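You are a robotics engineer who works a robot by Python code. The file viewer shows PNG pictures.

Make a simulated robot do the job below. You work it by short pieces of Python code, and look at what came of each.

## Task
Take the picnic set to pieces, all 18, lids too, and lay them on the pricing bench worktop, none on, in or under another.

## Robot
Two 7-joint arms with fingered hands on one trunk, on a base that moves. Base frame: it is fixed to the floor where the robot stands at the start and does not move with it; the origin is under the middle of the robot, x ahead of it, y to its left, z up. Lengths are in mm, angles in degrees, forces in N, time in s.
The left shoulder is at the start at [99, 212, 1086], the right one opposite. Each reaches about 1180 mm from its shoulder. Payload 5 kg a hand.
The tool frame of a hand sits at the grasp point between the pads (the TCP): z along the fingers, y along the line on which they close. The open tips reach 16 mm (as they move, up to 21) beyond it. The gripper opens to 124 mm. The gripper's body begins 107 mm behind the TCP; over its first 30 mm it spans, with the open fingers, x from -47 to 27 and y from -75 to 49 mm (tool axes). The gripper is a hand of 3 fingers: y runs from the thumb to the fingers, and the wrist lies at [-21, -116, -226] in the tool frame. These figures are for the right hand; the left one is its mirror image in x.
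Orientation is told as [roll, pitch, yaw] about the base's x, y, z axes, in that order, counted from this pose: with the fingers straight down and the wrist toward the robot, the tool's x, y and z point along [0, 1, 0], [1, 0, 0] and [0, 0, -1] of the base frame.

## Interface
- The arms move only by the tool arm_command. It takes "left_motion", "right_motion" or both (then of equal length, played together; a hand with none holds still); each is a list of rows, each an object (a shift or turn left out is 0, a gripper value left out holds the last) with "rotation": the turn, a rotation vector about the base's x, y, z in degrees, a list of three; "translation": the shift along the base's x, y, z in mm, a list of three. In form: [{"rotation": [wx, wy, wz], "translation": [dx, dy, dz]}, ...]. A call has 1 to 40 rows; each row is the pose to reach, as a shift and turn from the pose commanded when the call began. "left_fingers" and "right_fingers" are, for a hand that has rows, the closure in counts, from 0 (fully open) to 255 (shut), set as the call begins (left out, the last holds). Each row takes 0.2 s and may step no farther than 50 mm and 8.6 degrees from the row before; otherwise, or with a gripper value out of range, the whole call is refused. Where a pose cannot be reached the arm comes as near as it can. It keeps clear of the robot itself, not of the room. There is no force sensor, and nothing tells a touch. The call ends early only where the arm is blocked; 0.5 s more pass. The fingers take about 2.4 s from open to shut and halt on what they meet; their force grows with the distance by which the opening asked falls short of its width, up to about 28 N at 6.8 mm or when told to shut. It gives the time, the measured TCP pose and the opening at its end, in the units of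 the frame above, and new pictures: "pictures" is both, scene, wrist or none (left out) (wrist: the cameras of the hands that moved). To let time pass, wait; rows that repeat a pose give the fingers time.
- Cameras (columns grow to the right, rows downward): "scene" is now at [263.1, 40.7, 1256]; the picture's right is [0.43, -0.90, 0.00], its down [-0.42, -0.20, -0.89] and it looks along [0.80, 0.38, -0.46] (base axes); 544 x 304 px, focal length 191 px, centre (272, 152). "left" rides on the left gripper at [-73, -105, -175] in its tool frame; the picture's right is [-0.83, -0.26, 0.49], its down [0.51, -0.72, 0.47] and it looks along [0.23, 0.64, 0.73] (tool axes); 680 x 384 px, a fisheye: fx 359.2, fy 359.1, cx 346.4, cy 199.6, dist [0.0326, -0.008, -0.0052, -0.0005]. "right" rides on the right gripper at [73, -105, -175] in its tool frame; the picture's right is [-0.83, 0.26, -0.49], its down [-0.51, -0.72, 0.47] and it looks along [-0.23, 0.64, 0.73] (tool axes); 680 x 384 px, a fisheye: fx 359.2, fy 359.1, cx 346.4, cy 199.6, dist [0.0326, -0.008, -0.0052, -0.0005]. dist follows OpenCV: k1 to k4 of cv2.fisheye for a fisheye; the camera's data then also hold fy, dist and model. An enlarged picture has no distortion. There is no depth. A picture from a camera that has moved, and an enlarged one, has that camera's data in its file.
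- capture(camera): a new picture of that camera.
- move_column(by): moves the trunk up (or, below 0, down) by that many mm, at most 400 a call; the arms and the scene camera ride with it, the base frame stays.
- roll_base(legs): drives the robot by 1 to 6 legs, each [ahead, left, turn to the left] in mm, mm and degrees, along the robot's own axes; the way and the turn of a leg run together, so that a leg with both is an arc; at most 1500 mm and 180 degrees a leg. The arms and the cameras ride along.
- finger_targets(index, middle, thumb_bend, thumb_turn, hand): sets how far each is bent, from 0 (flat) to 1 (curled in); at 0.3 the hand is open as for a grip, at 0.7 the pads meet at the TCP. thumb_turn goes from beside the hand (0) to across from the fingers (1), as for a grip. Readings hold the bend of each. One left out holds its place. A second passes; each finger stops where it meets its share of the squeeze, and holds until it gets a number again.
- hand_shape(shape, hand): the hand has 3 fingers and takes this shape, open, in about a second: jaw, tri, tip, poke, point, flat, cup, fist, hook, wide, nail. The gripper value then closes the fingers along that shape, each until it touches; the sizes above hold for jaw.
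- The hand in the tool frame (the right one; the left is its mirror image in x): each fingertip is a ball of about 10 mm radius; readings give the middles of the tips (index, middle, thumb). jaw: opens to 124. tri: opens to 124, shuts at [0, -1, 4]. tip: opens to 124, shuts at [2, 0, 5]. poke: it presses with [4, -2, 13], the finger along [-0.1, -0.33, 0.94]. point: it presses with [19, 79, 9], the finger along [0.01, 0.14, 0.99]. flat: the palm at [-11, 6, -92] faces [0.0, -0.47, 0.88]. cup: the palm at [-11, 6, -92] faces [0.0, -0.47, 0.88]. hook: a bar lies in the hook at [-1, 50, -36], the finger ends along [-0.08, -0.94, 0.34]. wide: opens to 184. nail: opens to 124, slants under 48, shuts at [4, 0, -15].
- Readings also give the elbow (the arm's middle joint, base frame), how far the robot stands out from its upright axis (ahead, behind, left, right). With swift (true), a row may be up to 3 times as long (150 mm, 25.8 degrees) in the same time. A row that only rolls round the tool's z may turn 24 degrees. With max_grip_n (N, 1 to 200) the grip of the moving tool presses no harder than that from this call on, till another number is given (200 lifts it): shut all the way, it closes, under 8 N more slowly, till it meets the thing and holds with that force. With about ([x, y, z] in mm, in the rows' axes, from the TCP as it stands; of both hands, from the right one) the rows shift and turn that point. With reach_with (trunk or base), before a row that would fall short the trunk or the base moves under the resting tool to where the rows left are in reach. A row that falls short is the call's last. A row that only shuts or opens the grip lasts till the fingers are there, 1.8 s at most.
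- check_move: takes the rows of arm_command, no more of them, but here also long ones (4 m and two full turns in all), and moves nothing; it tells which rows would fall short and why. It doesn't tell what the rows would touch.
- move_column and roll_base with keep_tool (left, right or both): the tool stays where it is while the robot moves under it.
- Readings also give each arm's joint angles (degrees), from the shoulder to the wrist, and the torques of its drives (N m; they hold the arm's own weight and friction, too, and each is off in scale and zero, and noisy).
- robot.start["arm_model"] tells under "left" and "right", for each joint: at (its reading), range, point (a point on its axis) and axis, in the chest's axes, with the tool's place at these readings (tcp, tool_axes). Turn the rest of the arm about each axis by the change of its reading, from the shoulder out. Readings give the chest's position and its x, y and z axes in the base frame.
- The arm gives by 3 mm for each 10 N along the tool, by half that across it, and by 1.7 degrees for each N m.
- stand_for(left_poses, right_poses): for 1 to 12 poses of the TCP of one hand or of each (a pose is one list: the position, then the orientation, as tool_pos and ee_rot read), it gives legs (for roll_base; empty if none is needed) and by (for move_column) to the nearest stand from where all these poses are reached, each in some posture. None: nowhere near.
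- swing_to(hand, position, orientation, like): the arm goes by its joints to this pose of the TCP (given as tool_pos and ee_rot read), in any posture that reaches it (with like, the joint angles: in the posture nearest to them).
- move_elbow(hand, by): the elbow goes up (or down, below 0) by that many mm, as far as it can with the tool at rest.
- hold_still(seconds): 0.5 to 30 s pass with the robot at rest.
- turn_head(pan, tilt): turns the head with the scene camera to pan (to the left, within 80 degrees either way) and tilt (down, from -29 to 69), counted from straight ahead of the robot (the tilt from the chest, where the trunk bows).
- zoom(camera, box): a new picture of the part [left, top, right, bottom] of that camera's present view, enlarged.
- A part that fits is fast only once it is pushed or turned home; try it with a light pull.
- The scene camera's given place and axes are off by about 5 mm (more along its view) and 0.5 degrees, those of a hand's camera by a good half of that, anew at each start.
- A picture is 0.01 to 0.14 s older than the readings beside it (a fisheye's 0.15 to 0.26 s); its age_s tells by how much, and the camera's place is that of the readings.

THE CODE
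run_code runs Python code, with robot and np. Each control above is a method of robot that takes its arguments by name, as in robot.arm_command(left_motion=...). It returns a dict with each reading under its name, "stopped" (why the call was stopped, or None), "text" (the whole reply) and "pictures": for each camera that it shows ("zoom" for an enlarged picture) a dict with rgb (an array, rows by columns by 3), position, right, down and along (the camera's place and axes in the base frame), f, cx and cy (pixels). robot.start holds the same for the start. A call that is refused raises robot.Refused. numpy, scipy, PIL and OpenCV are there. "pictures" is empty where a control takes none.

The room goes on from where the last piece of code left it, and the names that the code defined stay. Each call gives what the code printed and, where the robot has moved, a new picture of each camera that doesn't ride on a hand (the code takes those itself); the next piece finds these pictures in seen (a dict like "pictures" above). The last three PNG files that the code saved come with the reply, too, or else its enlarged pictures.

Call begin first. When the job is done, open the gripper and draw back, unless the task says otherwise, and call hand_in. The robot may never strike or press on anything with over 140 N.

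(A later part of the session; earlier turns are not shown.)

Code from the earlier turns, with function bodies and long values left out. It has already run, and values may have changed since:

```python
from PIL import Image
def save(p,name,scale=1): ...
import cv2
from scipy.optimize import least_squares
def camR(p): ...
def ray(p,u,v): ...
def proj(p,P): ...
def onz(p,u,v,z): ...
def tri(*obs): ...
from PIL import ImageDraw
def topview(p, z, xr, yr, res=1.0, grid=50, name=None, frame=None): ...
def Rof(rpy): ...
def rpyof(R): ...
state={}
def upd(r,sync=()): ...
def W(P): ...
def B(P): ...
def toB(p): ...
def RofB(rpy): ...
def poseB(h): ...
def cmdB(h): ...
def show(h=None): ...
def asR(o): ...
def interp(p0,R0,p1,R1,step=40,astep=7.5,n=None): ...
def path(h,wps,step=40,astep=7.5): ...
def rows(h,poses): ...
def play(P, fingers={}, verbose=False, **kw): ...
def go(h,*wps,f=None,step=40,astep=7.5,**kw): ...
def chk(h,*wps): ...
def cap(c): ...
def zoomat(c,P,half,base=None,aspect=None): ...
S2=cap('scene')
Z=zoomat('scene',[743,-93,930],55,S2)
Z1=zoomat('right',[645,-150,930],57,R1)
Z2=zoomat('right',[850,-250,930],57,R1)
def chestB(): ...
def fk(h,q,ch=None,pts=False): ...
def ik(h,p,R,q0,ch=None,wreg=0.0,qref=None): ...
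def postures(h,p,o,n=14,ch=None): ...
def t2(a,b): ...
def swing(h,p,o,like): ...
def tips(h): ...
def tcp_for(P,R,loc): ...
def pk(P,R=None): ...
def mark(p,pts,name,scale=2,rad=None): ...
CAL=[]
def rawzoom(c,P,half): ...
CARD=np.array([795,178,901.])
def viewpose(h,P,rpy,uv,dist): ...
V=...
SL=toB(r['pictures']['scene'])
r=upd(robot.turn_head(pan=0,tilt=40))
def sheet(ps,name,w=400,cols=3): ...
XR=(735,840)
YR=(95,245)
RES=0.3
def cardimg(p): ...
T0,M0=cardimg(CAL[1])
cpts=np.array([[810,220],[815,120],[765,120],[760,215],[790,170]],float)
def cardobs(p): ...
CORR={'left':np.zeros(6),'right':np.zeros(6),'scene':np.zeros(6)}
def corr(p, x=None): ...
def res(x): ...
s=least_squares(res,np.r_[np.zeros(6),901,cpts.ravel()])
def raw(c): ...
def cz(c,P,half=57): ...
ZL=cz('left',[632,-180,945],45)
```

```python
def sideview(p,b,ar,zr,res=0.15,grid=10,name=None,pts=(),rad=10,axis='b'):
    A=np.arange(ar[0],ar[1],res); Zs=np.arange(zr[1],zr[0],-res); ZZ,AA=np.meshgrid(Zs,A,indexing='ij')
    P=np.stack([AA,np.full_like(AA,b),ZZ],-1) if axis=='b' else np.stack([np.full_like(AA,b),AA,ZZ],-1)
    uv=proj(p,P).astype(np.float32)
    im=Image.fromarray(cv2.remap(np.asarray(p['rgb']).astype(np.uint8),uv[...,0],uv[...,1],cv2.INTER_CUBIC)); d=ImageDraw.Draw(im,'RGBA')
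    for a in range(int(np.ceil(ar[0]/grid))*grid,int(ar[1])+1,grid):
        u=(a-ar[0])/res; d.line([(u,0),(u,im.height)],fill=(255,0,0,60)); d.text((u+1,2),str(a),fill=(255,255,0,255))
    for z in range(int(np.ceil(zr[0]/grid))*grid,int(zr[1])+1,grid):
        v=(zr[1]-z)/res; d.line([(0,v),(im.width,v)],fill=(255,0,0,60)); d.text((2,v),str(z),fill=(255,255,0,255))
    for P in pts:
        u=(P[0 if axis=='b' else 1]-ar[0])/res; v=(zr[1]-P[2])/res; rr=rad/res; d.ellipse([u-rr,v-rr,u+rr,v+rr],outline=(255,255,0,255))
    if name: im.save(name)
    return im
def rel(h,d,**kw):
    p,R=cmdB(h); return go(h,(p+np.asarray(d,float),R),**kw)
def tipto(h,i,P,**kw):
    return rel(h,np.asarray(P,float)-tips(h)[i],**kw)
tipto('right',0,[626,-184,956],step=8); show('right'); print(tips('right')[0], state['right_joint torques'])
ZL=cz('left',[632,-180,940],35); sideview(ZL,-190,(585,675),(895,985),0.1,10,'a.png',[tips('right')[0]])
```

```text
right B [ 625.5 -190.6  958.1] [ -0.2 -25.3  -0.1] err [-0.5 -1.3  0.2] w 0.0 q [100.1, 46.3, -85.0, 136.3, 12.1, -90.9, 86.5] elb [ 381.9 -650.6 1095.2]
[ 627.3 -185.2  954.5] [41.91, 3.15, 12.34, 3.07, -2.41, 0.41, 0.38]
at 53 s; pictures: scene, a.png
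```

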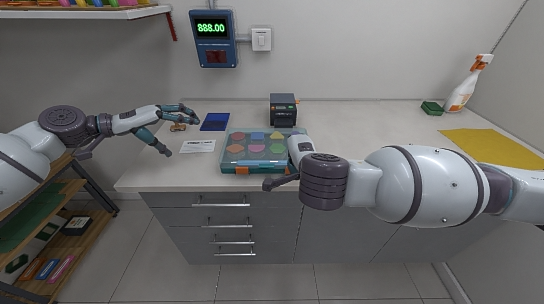

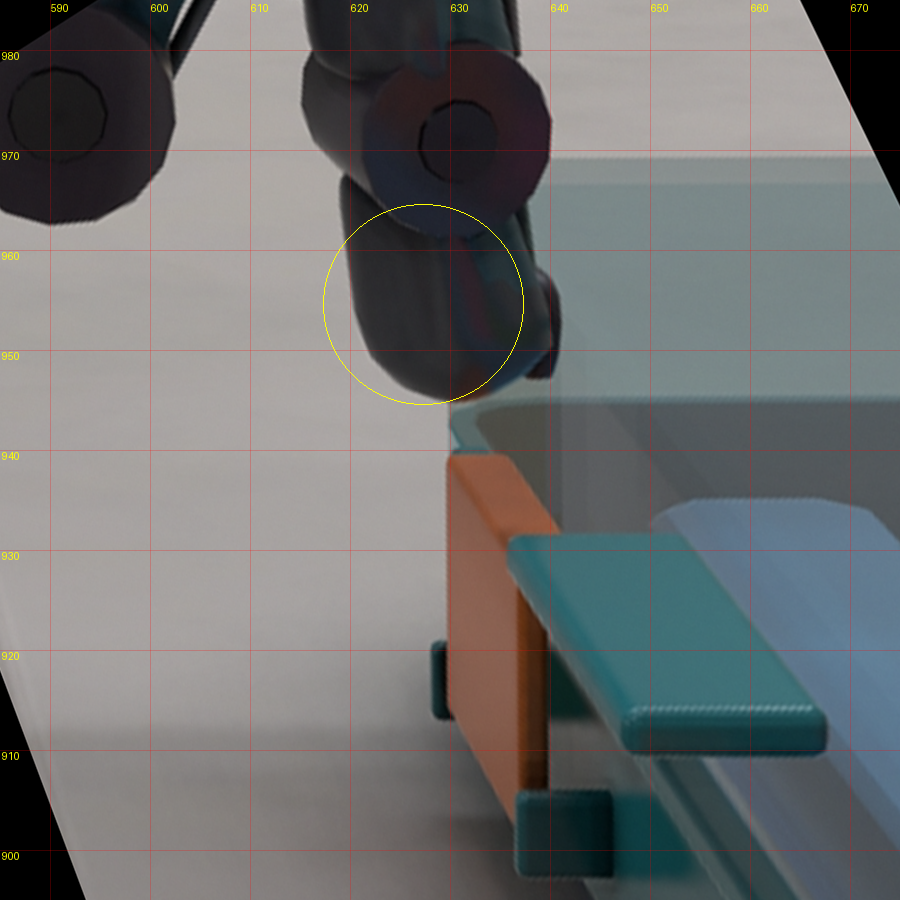

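```python
print(state['right_fingertips'],state['right_bend'])
Z3=zoomat('right',[632,-180,950],57); save(Z3,'b.png',1.2)
Z5=zoomat('scene',[743,-93,930],55); 
sheet([topview(Z,935,(600,900),(-280,90),0.6,50),topview(Z5,935,(600,900),(-280,90),0.6,50)],'a.png',616,2)
```

```text
[[5.4, 0.1, 4.0], [-12.9, -3.8, -55.6], [8.2, -4.9, -49.6]] [0.71, 0.93, 1.0, 1.0]
at 53 s; pictures: b.png, a.png
```

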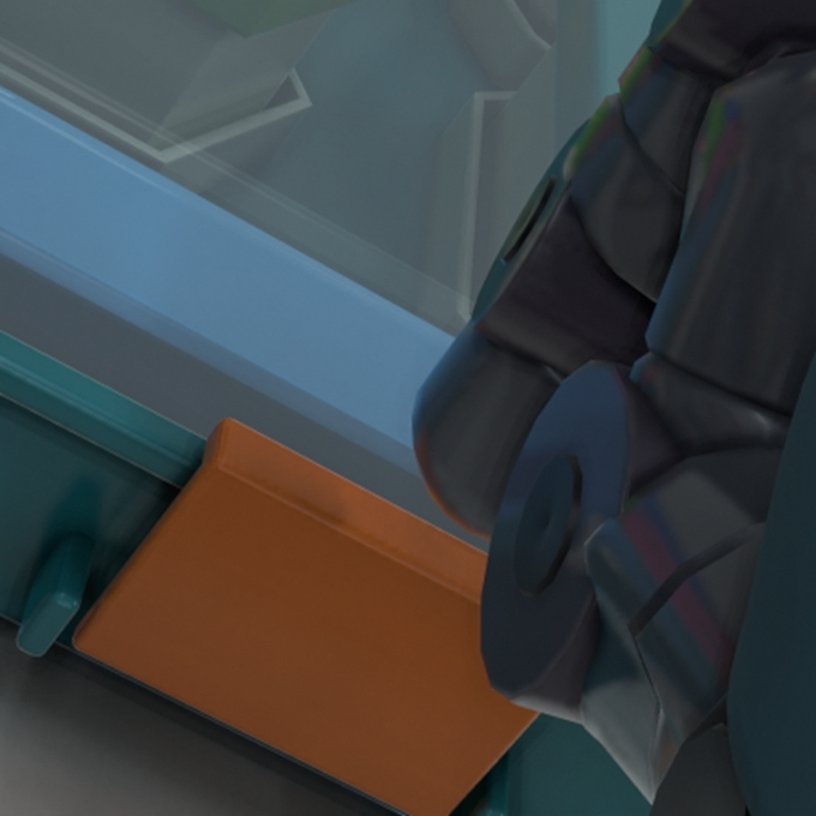

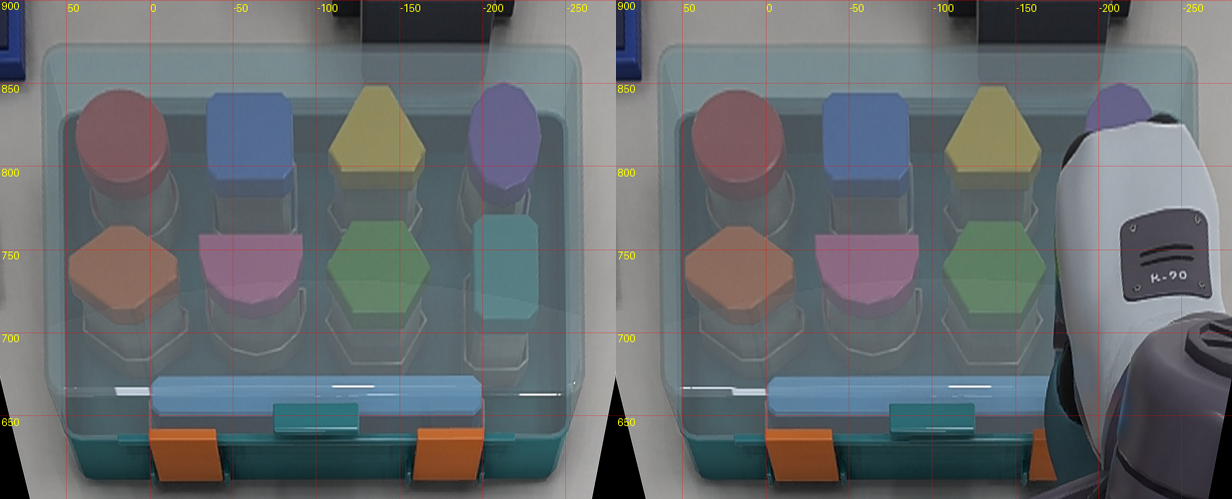

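```python
def obs(bb,tag=''):
    ZL=cz('left',[628,bb,935],35 if bb<-100 else 52); t=tips('right')[0]
    print(tag,'tip',t,'err',poseB('right')[0]-cmdB('right')[0],state['right_fingertips'][0],state['right_joint torques'])
    return sideview(ZL,bb,(585,675),(895,985),0.15,10,None,[t])
ims=[]
rel('right',[-1,2,-6],step=3); ims.append(obs(-184))
rel('right',[0,0,-4],step=2); ims.append(obs(-184))
rel('right',[0,0,-3],step=2); ims.append(obs(-184))
sheet(ims,'a.png',500,3)
```

```text
tip [ 627.5 -182.4  949.4] err [ 0.7 -0.4  1.1] [5.4, 0.1, 4.0] [41.42, 2.83, 12.21, 4.08, -2.42, 0.22, 0.55]
 tip [ 626.1 -182.3  945. ] err [-0.7 -0.3  0.7] [5.4, 0.1, 4.0] [41.35, 3.07, 11.88, 2.89, -2.46, 0.33, 0.4]
 tip [ 627.  -185.5  944.5] err [-0.2 -2.9  2.6] [4.7, 0.7, 3.7] [37.44, 2.69, 11.01, 2.3, -1.56, 0.43, 0.32]
at 55 s; pictures: scene, a.png
```

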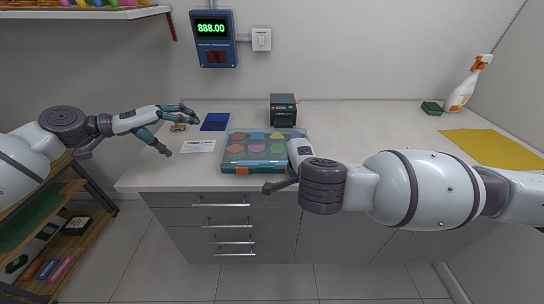

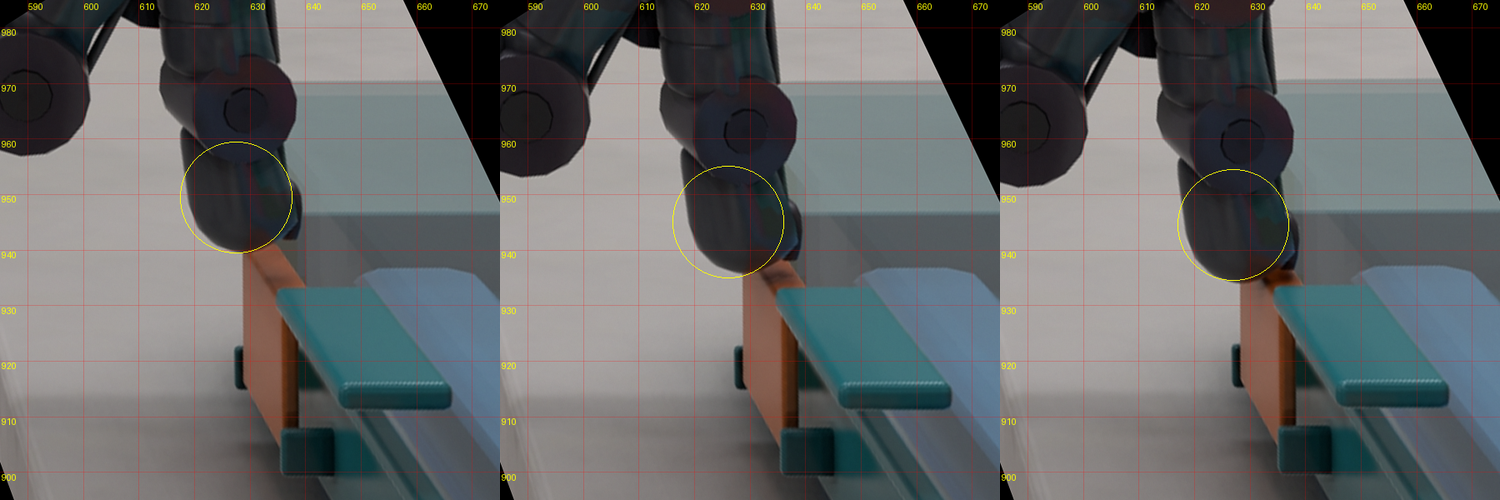

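```python
ims=[]
rel('right',[0,0,-1],step=2)
rel('right',[-4,0,-0.5],step=1.5); ims.append(obs(-184))
rel('right',[-4,0,-1],step=1.5); ims.append(obs(-184))
sheet(ims,'a.png',600,2)
```

```text
tip [ 625.4 -184.   942.9] err [-0.6 -1.3  3.1] [4.6, 3.0, 5.4] [36.94, 4.4, 9.18, 2.44, -0.76, -0.05, 0.19]
 tip [ 610.3 -182.6  941.3] err [-1.8 -1.3  2.3] [6.0, -5.9, 1.0] [39.23, 1.9, 10.69, 1.77, -1.92, 0.69, 0.44]
at 59 s; pictures: scene, a.png
```

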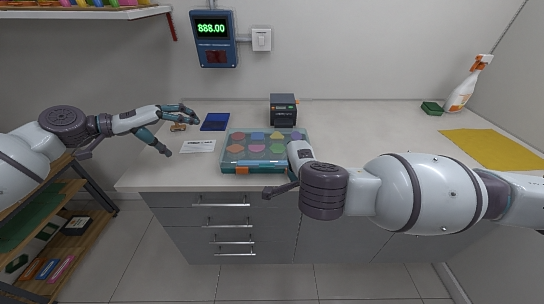

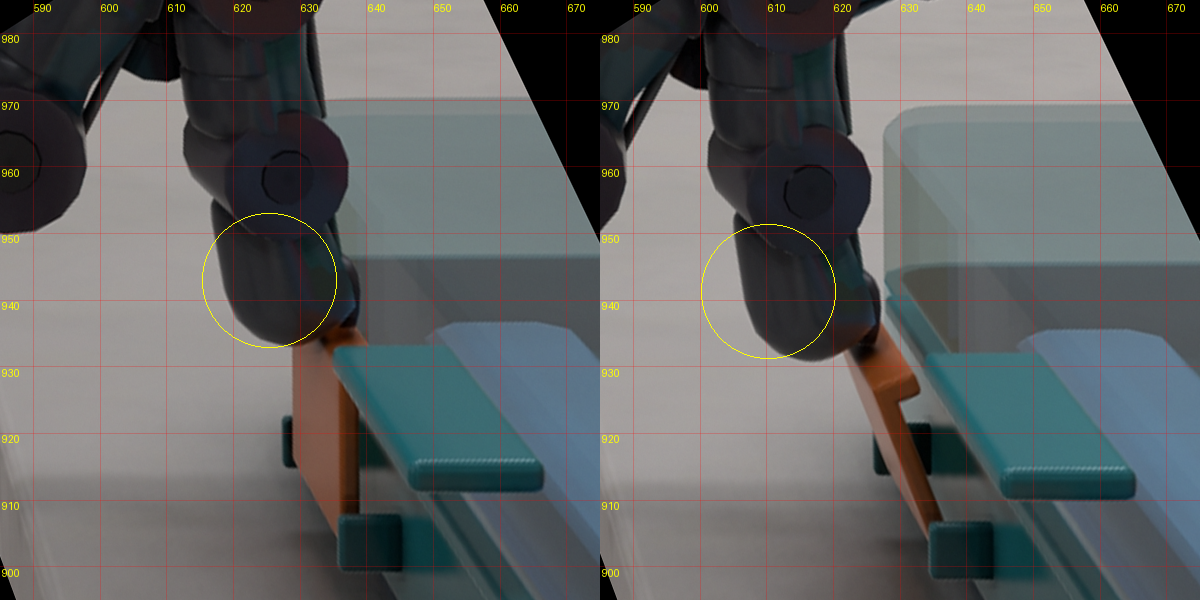

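```python
ims=[]
rel('right',[-6,0,-4],step=2); ims.append(obs(-184))
rel('right',[0,0,22],step=6); ims.append(obs(-184))
sheet(ims,'a.png',600,2)
```

```text
tip [ 606.5 -184.5  937.4] err [-3.3 -1.9  3.2] [4.7, -2.9, 3.3] [38.72, 3.93, 10.81, 0.14, -2.02, 0.55, 0.49]
 tip [ 614.4 -184.2  958.5] err [ 0.3 -1.9  0.8] [5.0, 1.7, 3.8] [40.37, 1.97, 11.78, 2.8, -2.36, 0.19, 0.5]
at 63 s; pictures: scene, a.png
```

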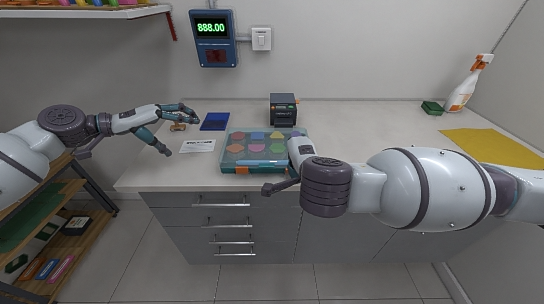

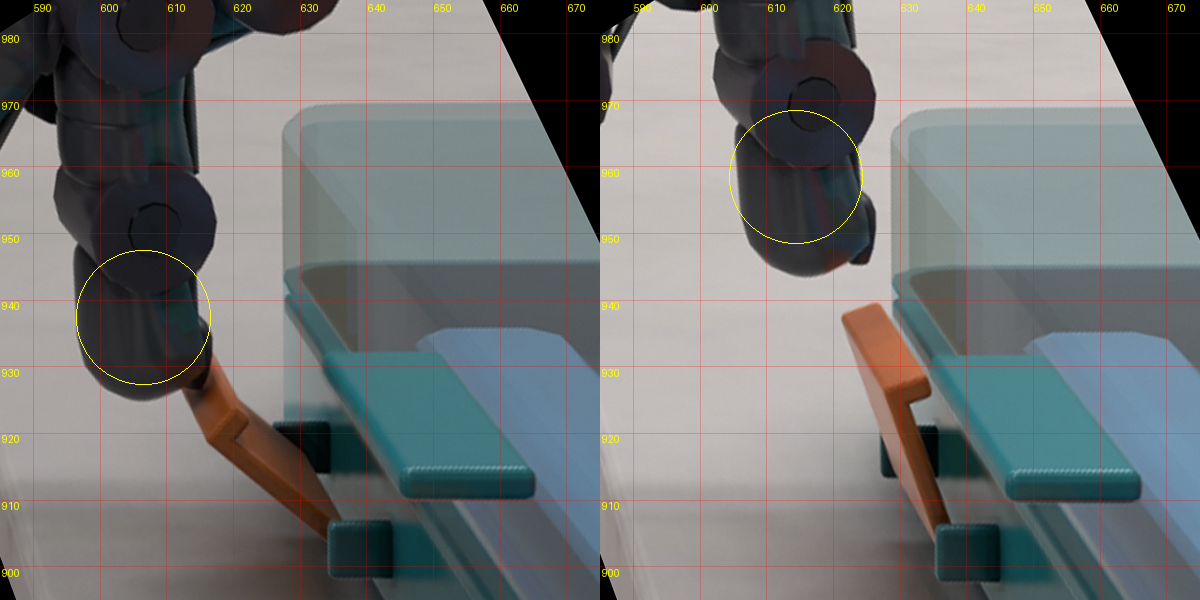

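```python
upd(robot.hold_still(seconds=1.5)); im=obs(-184); im.save('a.png')
```

```text
tip [ 614.3 -184.3  958.1] err [ 0.2 -2.   0.4] [5.0, 1.7, 3.8] [40.6, 3.43, 11.65, 2.66, -2.35, 0.3, 0.42]
at 64 s; pictures: scene, a.png
```

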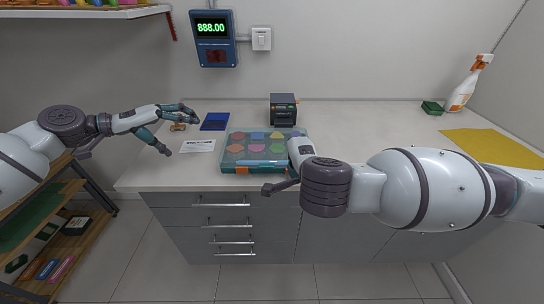

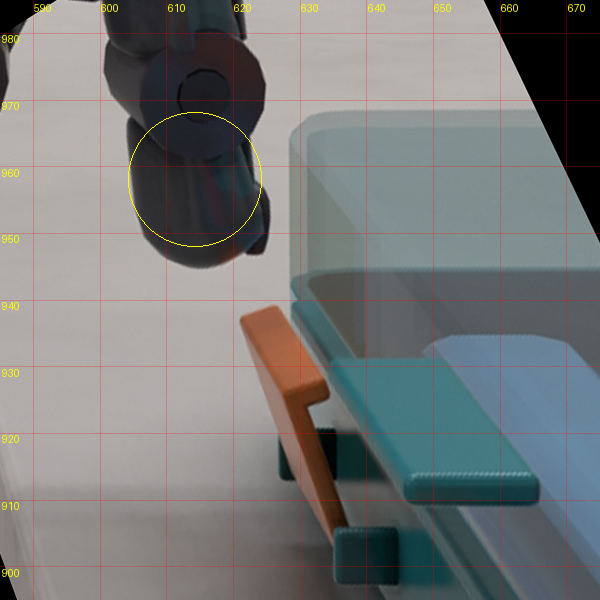

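```python
ims=[]
rel('right',[8,0,0],step=4); rel('right',[0,0,-13],step=4); ims.append(obs(-184))
p,R=cmdB('right')
go('right',(p+[-5,0,-4],R),(p+[-10,0,-9],R),(p+[-13,0,-15],R),step=2); ims.append(obs(-184))
rel('right',[-10,0,10],step=3); ims.append(obs(-184))
sheet(ims,'a.png',500,3)
```

```text
tip [ 622.6 -182.6  945. ] err [ 0.4 -0.3  0.3] [5.0, 1.7, 3.8] [40.94, 2.36, 11.92, 3.38, -2.34, 0.24, 0.41]
 tip [ 606.5 -184.2  935.4] err [-3.  -1.1  5.6] [4.2, 2.1, 3.9] [33.98, 3.98, 7.84, 2.43, -0.7, 0.05, 0.3]
 tip [ 598.5 -184.2  938.9] err [-0.1 -1.2 -0.1] [4.4, 0.9, 4.2] [40.34, 2.46, 11.07, 3.05, -2.4, 0.22, 0.42]
at 70 s; pictures: scene, a.png
```

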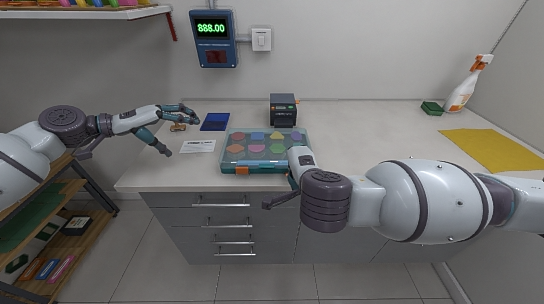

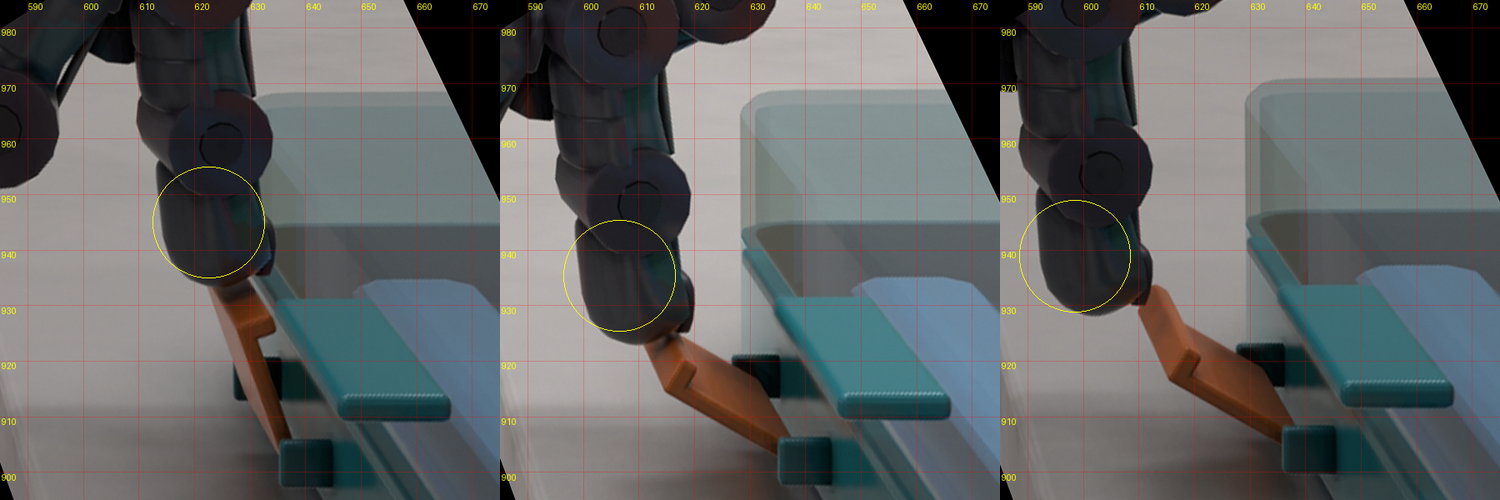

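```python
ims=[]
rel('right',[0,0,45],step=10)
tipto('right',0,[612,-22,984],step=25); tipto('right',0,[623,-22,962],step=8); show('right'); ims.append(obs(-22))
sheet(ims,'a.png',700,1)
```

```text
right B [621.7 -27.4 964.8] [ -0.3 -25.3  -0.2] err [ 0.6 -2.2  0.5] w 0.0 q [102.1, 23.2, -86.7, 126.6, 12.1, -104.0, 89.7] elb [ 481.6 -484.  1077.1]
 tip [624.4 -23.1 961.4] err [ 0.6 -2.2  0.5] [4.4, 0.9, 4.2] [47.94, -2.88, 13.0, 2.69, -2.43, 0.27, 0.46]
at 75 s; pictures: scene, a.png
```

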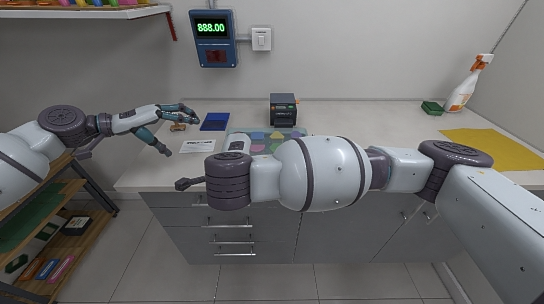

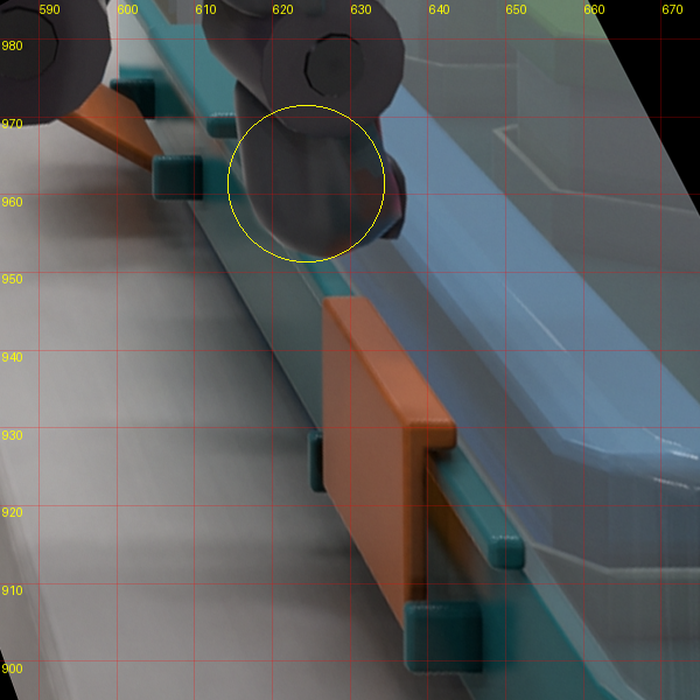

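```python
ims=[]
tipto('right',0,[625.5,-22,948],step=4); ims.append(obs(-22))
p,R=cmdB('right'); dz=941.5-tips('right')[0][2]
rel('right',[0,0,dz],step=2); ims.append(obs(-22))
rel('right',[-8,0,-1.5],step=1.5); ims.append(obs(-22))
sheet(ims,'a.png',500,3)
```

```text
tip [625.  -20.9 946.7] err [ 0.1 -1.1 -0.8] [4.4, 0.9, 4.2] [46.65, -3.18, 12.79, 3.33, -2.36, 0.29, 0.52]
 tip [624.9 -20.2 944.1] err [-0.  -0.4  1.7] [4.4, 0.9, 4.2] [42.36, -2.06, 9.91, 2.99, -1.07, 0.2, 0.35]
 tip [615.9 -19.6 944. ] err [ 0.6 -0.3  2.1] [4.8, -0.1, 2.6] [43.54, -2.76, 10.99, 3.28, -1.61, 0.59, 0.27]
at 79 s; pictures: scene, a.png
```

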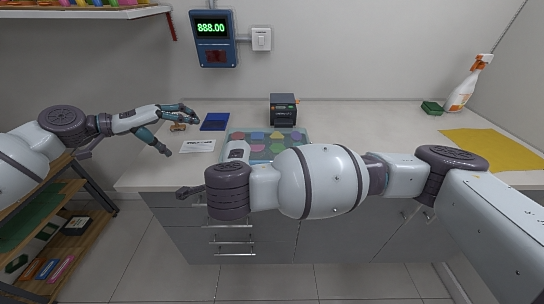

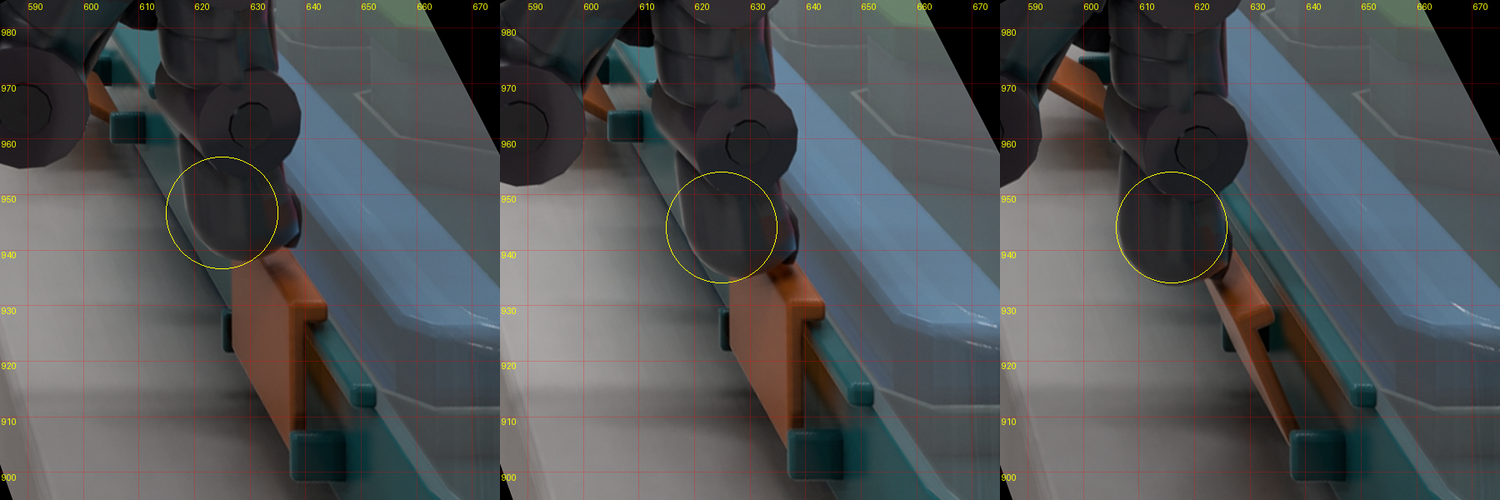

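```python
ims=[]
p,R=cmdB('right')
go('right',(p+[-5,0,-2.5],R),(p+[-9,0,-6],R),step=2); ims.append(obs(-22))
rel('right',[-14,0,7],step=3); rel('right',[-4,0,30],step=8); ims.append(obs(-22))
sheet(ims,'a.png',600,2)
```

```text
tip [605.1 -20.  937.7] err [-1.2 -0.6  1.8] [4.8, -0.1, 2.6] [45.04, -2.89, 11.77, 1.57, -2.15, 0.18, 0.31]
 tip [590.4 -19.6 972.5] err [-0.2 -0.5  0.6] [5.1, 1.6, 4.5] [46.37, -4.75, 12.51, 2.64, -2.26, 0.08, 0.42]
at 84 s; pictures: scene, a.png
```

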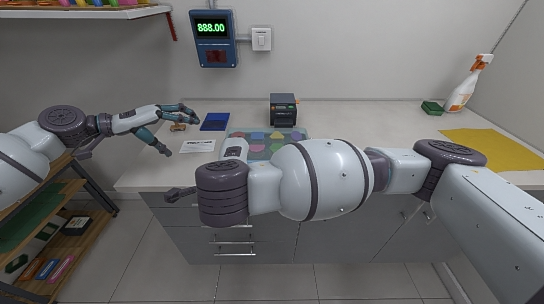

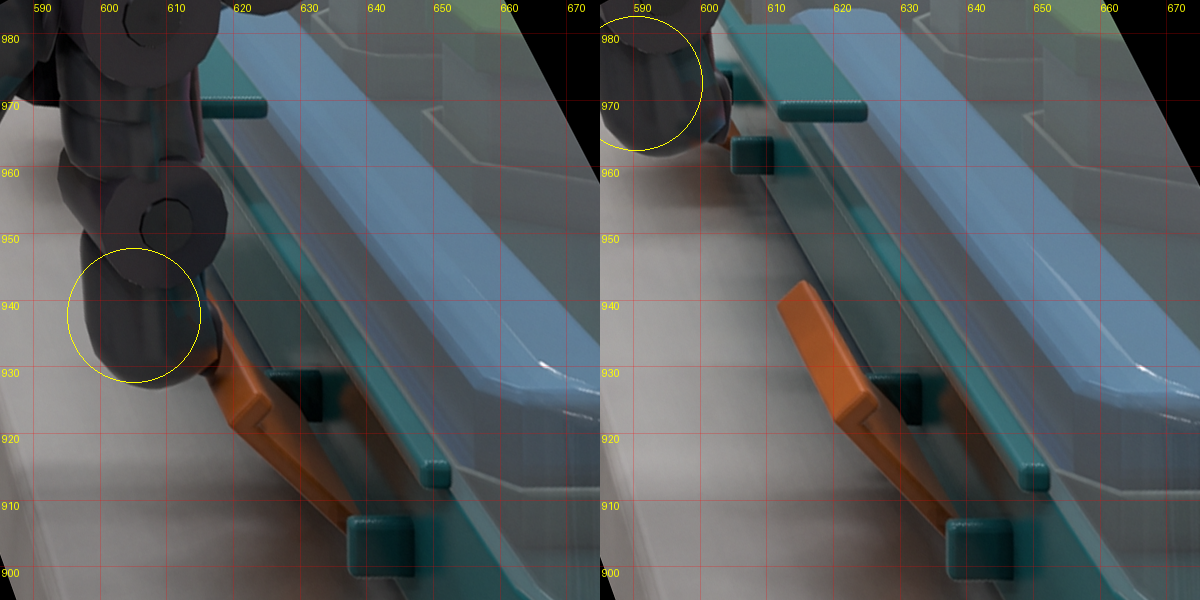

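```python
go('right',([620,-100,1060],[0,-25,0]),([640,-100,1060],[0,0,0])); 
r=upd(robot.hand_shape(shape='jaw',hand='right'))
def grip(h,f,n=4,**kw):
    p,R=cmdB(h); return play({h:[(p,R)]*n},{h:f},**kw)
ims=[]; JAW={}
for f in (0,100,140,170,200,255):
    grip('right',f,5); JAW[f]=(state['right_width'],state['right_fingertips'],state['right_bend']); print(f,JAW[f])
    if f in (0,140,255):
        ZL=cz('left',[620,-100,1130],100); p,R=poseB('right')
        ims.append(sideview(ZL,-100,(p[0]-140,p[0]+110),(p[2]-30,p[2]+220),0.5,20,None,tips('right')))
sheet(ims,'a.png',500,3); show('right')
```

```text
0 (117.0, [[9.1, 68.3, 4.5], [-15.7, 71.8, 4.8], [0.3, -72.5, 1.8]], [0.31, 0.3, 0.34, 0.97])
100 (76.5, [[8.1, 47.1, 5.1], [-16.0, 47.2, 4.9], [0.1, -48.0, 3.6]], [0.46, 0.46, 0.45, 0.99])
140 (55.3, [[7.8, 38.5, 5.4], [-14.6, 36.8, 4.7], [-0.5, -38.6, 3.8]], [0.52, 0.52, 0.53, 1.0])
170 (41.9, [[7.1, 29.6, 4.6], [-15.0, 30.4, 4.5], [0.8, -31.9, 2.5]], [0.57, 0.57, 0.56, 1.0])
200 (24.9, [[8.3, 23.4, 4.8], [-15.0, 23.2, 5.5], [0.2, -23.3, 3.9]], [0.61, 0.62, 0.63, 1.0])
255 (0.3, [[11.8, 5.9, 4.6], [-14.9, 2.8, 3.1], [-0.1, -2.1, 1.0]], [0.71, 0.72, 0.7, 1.0])
right B [ 639.5 -101.2 1059.7] [-0.3 -0.3 -0.1] err [-0.5 -1.2 -0.3] w 0.3 q [109.4, 30.0, -69.1, 119.3, 51.8, -103.2, 77.0] elb [ 471.5 -539.6 1148.2]
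at 99 s; pictures: scene, a.png
```

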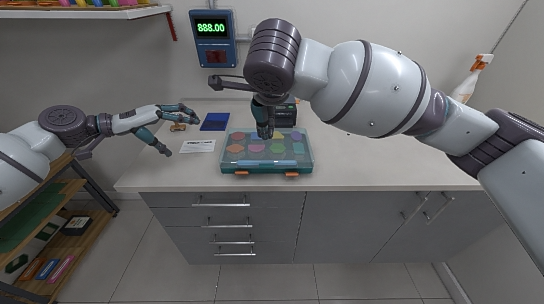

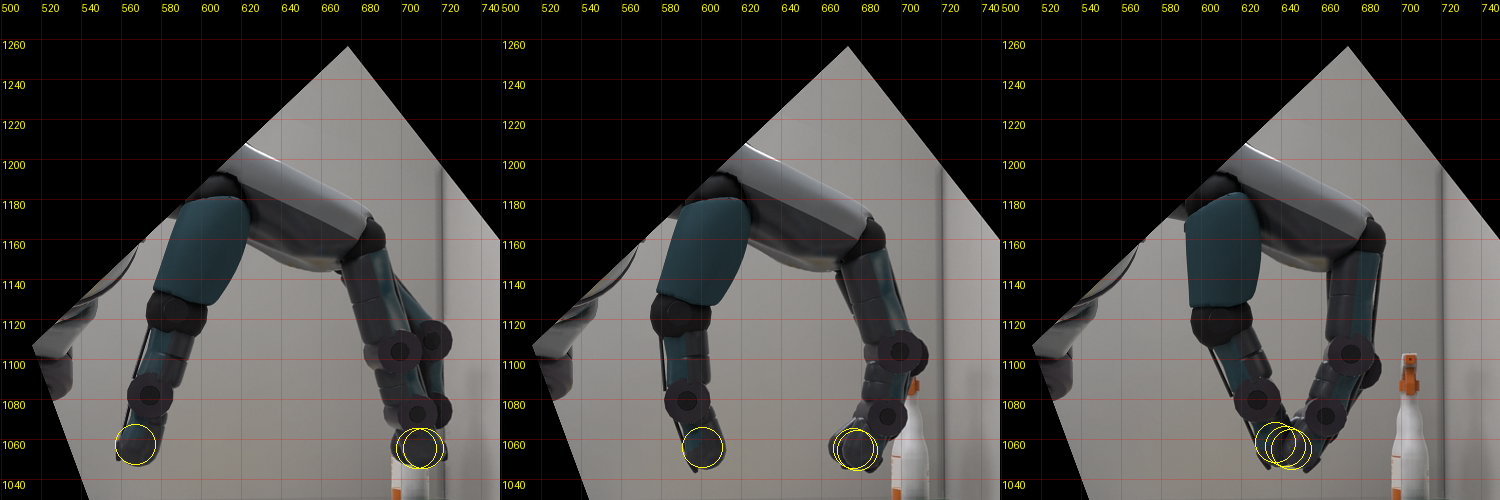

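```python
grip('right',150,3)
ZLa=cz('left',[640,-100,940],57); ZLb=cz('left',[840,-20,930],70)
go('left',([640,330,1100],[0,-30,-50]))
V=[viewpose('right',CARD,o,uv,d) for o,uv,d in [([0,0,0],(130,150),430),([0,0,0],(220,200),420),([0,0,40],(220,170),430),([0,-20,60],(190,250),420),([0,5,-30],(120,130),450)]]
for p,R in V: print(p,rpyof(R))
chk('right',*V)
save(ZLa,'a.png',1.5); save(ZLb,'b.png',1.5)
```

```text
[ 697.6  -41.4 1076. ] [0. 0. 0.]
[ 685.2   76.6 1085.8] [0. 0. 0.]
[ 765.5   -3.5 1076.7] [ 0.  0. 40.]
[ 823.9   22.3 1085.1] [  0. -20.  60.]
[ 586.4   12.5 1087.6] [  0.   5. -30.]
every row is in reach
right fingertips at the last pose, as now bent (base frame): [[596.0, 173.0, 1080.0], [590.0, 150.0, 1080.0], [526.0, 181.0, 1087.0]]
at 103 s; pictures: scene, a.png, b.png
```

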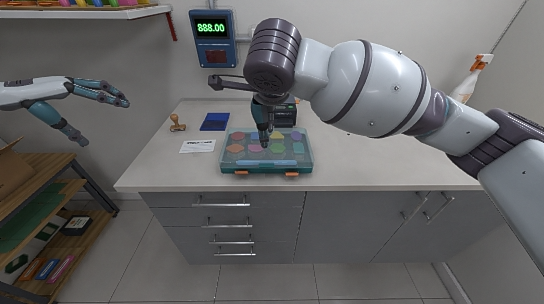

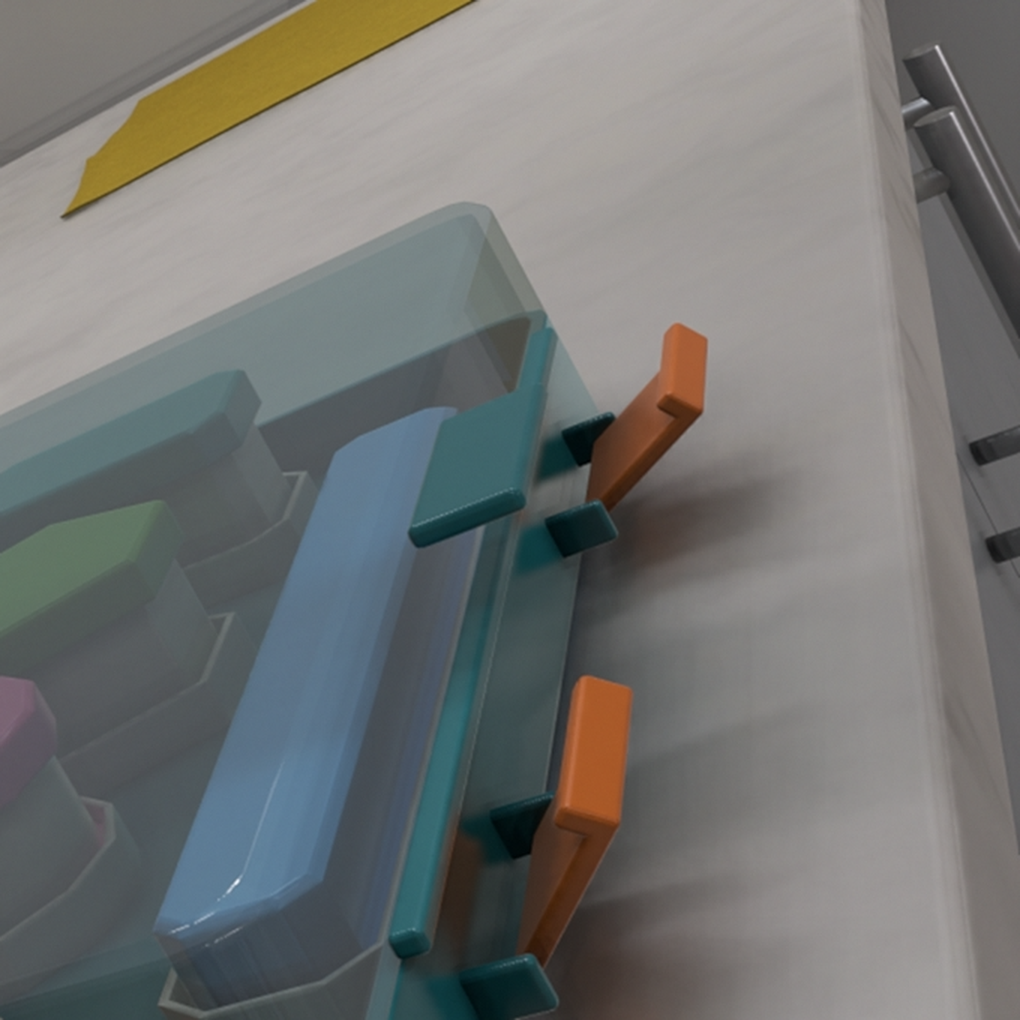

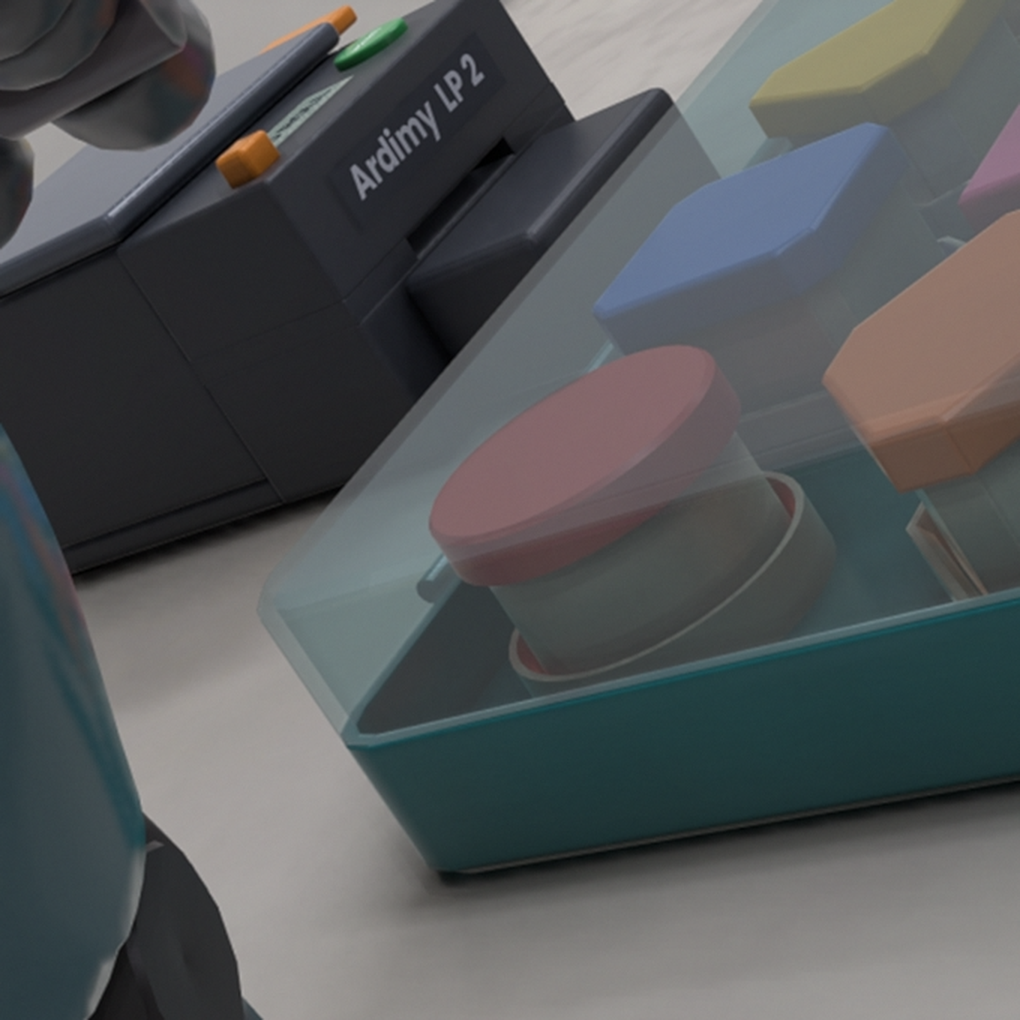

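```python
CALR=[]
for i in (4,0,1,2,3):
    ok=go('right',V[i]); 
    if not ok: show('right'); break
    upd(robot.hold_still(seconds=0.5))
    CALR.append(rawzoom('right',CARD,66))
    if i==0: ZRa=rawzoom('right',[640,-90,940],90); RR0=raw('right')
go('right',([680,-330,1120],[0,0,10])); show('right')
CALS=[rawzoom('scene',CARD,30)]
for p in CALR+CALS:
    try:
        p['obs'],cc,P=cardobs(p); print(p['cam'],round(cc,2),P)
    except Exception as e: print('fail',e)
sheet(CALR+CALS,'a.png',300,3)
```

```text
right B [ 683.1 -331.6 1117.8] [-0.3 -0.3  9.8] err [ 3.1 -1.6 -2.2] w 47.3 q [132.8, 59.5, -88.7, 116.5, 73.7, -73.7, 50.0] elb [ 311.9 -724.4 1269.4]
right 0.26 [794.  165.4 901. ]
right 0.98 [792.1 170.9 901. ]
right 0.99 [792.2 169.  901. ]
fail OpenCV(4.12.0) /io/opencv/modules/video/src/ecc.cpp:589: error: (-7:Iterations do not converge) The algorithm stopped before its convergence. The correlation is going to be minimized. Images may be uncorrelated or non-overlapped in function 'findTransformECC'

fail OpenCV(4.12.0) /io/opencv/modules/video/src/ecc.cpp:589: error: (-7:Iterations do not converge) The algorithm stopped before its convergence. The correlation is going to be minimized. Images may be uncorrelated or non-overlapped in function 'findTransformECC'

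fail OpenCV(4.12.0) /io/opencv/modules/video/src/ecc.cpp:589: error: (-7:Iterations do not converge) The algorithm stopped before its convergence. The correlation is going to be minimized. Images may be uncorrelated or non-overlapped in function 'findTransformECC'
at 116 s; pictures: scene, a.png
```

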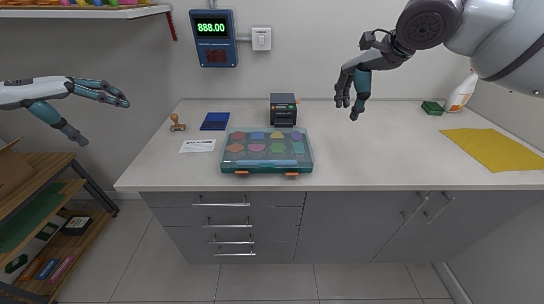

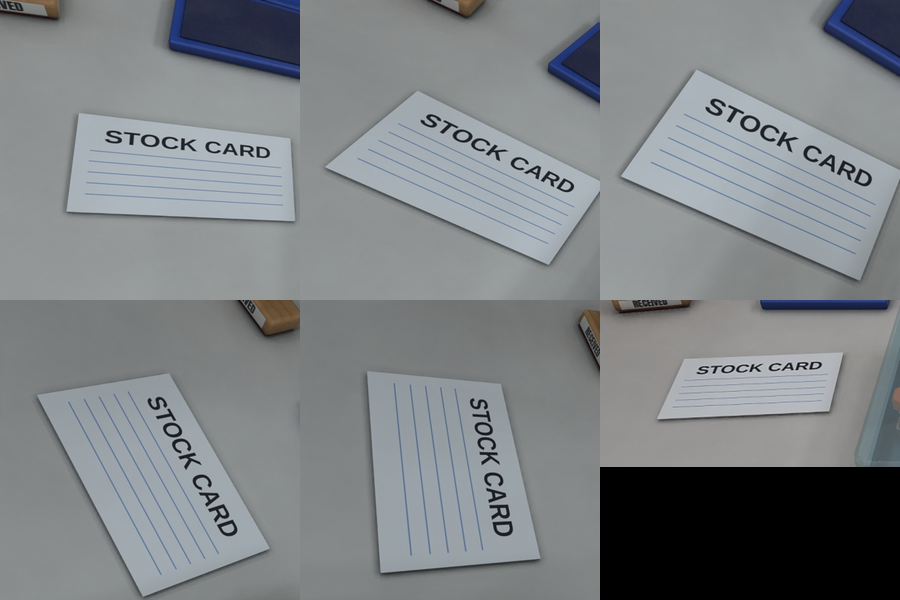

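```python
def cardobs(p):
    g,m=cardimg(p)
    tp=T0[70:200,80:440]
    rr=cv2.matchTemplate(g,tp,cv2.TM_CCOEFF_NORMED); _,_,_,loc=cv2.minMaxLoc(rr)
    H=np.array([[1,0,loc[0]-80],[0,1,loc[1]-70]],np.float32)
    cc,H=cv2.findTransformECC(T0,g,H,cv2.MOTION_AFFINE,(3,200,1e-6),m,3)
    uv=np.c_[(YR[1]-cpts[:,1])/RES,(XR[1]-cpts[:,0])/RES,np.ones(len(cpts))]@H.T
    P=np.c_[XR[1]-uv[:,1]*RES,YR[1]-uv[:,0]*RES,np.full(len(cpts),901.)]
    return proj(p,P),cc,P[-1]
for p in CALR+CALS:
    p['obs'],cc,P=cardobs(p); print(p['cam'],round(cc,2),P)
def res(x):
    P=np.c_[x[13:].reshape(-1,2),np.full(len(cpts),x[12])]; e=[]
    for p in CAL+CALR:
        q=corr(p,x[:6] if p['cam']=='left' else x[6:12]); e.append(((proj(q,P)-p['obs'])*400/p['f']).ravel()/0.7)
    return np.r_[np.concatenate(e),x[:3]/2.0,x[3:6]/0.25,x[6:9]/2.0,x[9:12]/0.25]
s=least_squares(res,np.r_[np.zeros(12),901,cpts.ravel()])
print(np.round(s.x[:13],2).tolist(),np.sqrt(np.mean(s.fun[:-12]**2))*0.7); CORR['left']=s.x[:6]; CORR['right']=s.x[6:12]; CP=np.c_[s.x[13:].reshape(-1,2),np.full(len(cpts),s.x[12])]
print(CP)
Z1['cam']='right'; Z1['tool']=(None,Rof([0.1,-38.8,59.7])); Z2['cam']='right'; Z2['tool']=Z1['tool']
Z1c=corr(Z1); Z2c=corr(Z2); ZRac=corr(ZRa); save(ZRac,'a.png',1.5)
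```

```text
right 0.99 [793.8 171.2 901. ]
right 0.98 [792.1 170.9 901. ]
right 0.99 [792.2 169.  901. ]
right 0.97 [792.7 171.1 901. ]
right 0.96 [791.9 169.3 901. ]
scene 0.94 [799.4 179.9 901. ]
[0.7, -0.61, -0.56, -0.17, -0.02, 0.52, 1.71, 2.51, 4.54, 0.06, -0.09, 0.16, 901.32] 0.36072902550227876
[[812.2 219.6 901.3]
 [816.6 119.4 901.3]
 [766.4 119.7 901.3]
 [762.  215.  901.3]
 [791.8 169.7 901.3]]
at 116 s; pictures: a.png
```

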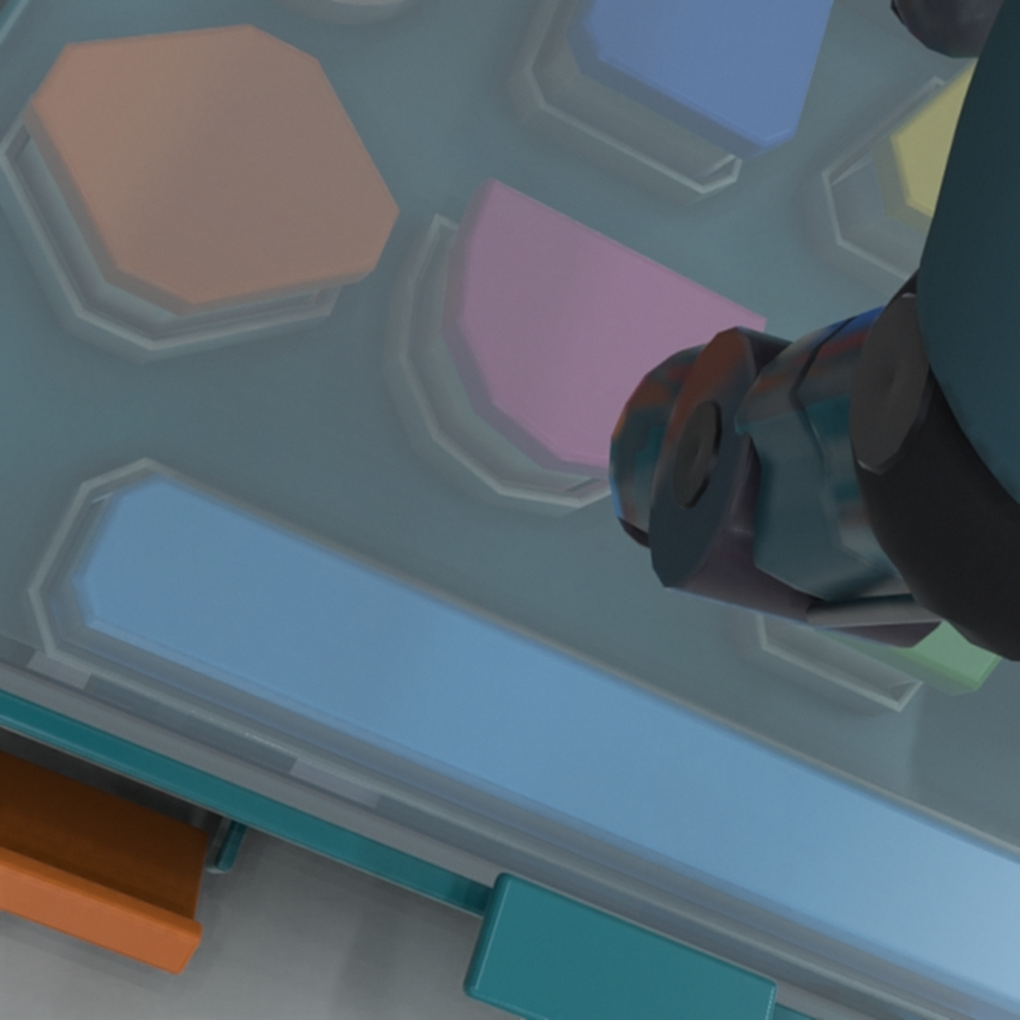

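```python
print('tab FL',tri((ZLa,521/1.5,490/1.5),(Z1c,506/1.7,209/1.7),(ZRac,469/1.5,987/1.5)))
print('tab BL',tri((ZLa,410/1.5,531/1.5),(Z1c,634/1.7,255/1.7),(ZRac,503/1.5,875/1.5)))
print('tab FR',tri((ZLa,533/1.5,390/1.5),(Z1c,497/1.7,330/1.7)))
print('tab BR',tri((ZLa,445/1.5,420/1.5),(Z1c,642/1.7,372/1.7),(ZRac,776/1.5,985/1.5)))
def lineb(*obs):
    A=[];bb=[]
    for p,u,v in obs:
        o,d=ray(p,u,v); n=np.array([d[2],-d[0]]); A.append(n); bb.append(n@o[[0,2]])
    return np.linalg.lstsq(np.array(A),np.array(bb),rcond=None)[0]
for z in (924,926,928): print(z,onz(ZLb,428/1.5,590/1.5,z),onz(Z2c,420/1.7,358/1.7,z), onz(ZLb,345/1.5,738/1.5,z),onz(Z2c,530/1.7,585/1.7,z))
print('base corner',onz(ZLb,440/1.5,873/1.5,901),onz(Z2c,385/1.7,790/1.7,901))
ims=[sideview(ZLb,55,(780,880),(890,970),0.2,10),sideview(Z2c,-254,(780,880),(890,970),0.2,10)]
sheet(ims,'a.png',600,2)
```

```text
tab FL (array([623.4, -81. , 949.5]), [0.8, 0.2, 0.8])
tab BL (array([638.6, -80.7, 949.9]), [1.1, 0.5, 1.5])
tab FR (array([ 624.3, -126.5,  949. ]), [1.4, 1.4])
tab BR (array([ 638.3, -129.2,  950.4]), [1.1, 0.4, 1.2])
924 [856.7 -11.1 924. ] [ 853.1 -202.9  924. ] [847.9  33.4 924. ] [ 844.6 -246.9  924. ]
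926 [852.6  -7.  926. ] [ 849.6 -206.6  926. ] [843.9  36.9 926. ] [ 841.2 -250.1  926. ]
928 [848.5  -3.  928. ] [ 846.2 -210.3  928. ] [839.9  40.4 928. ] [ 837.9 -253.2  928. ]
base corner [837.4  42.3 901. ] [ 834.7 -255.4  901. ]
at 116 s; pictures: a.png
```

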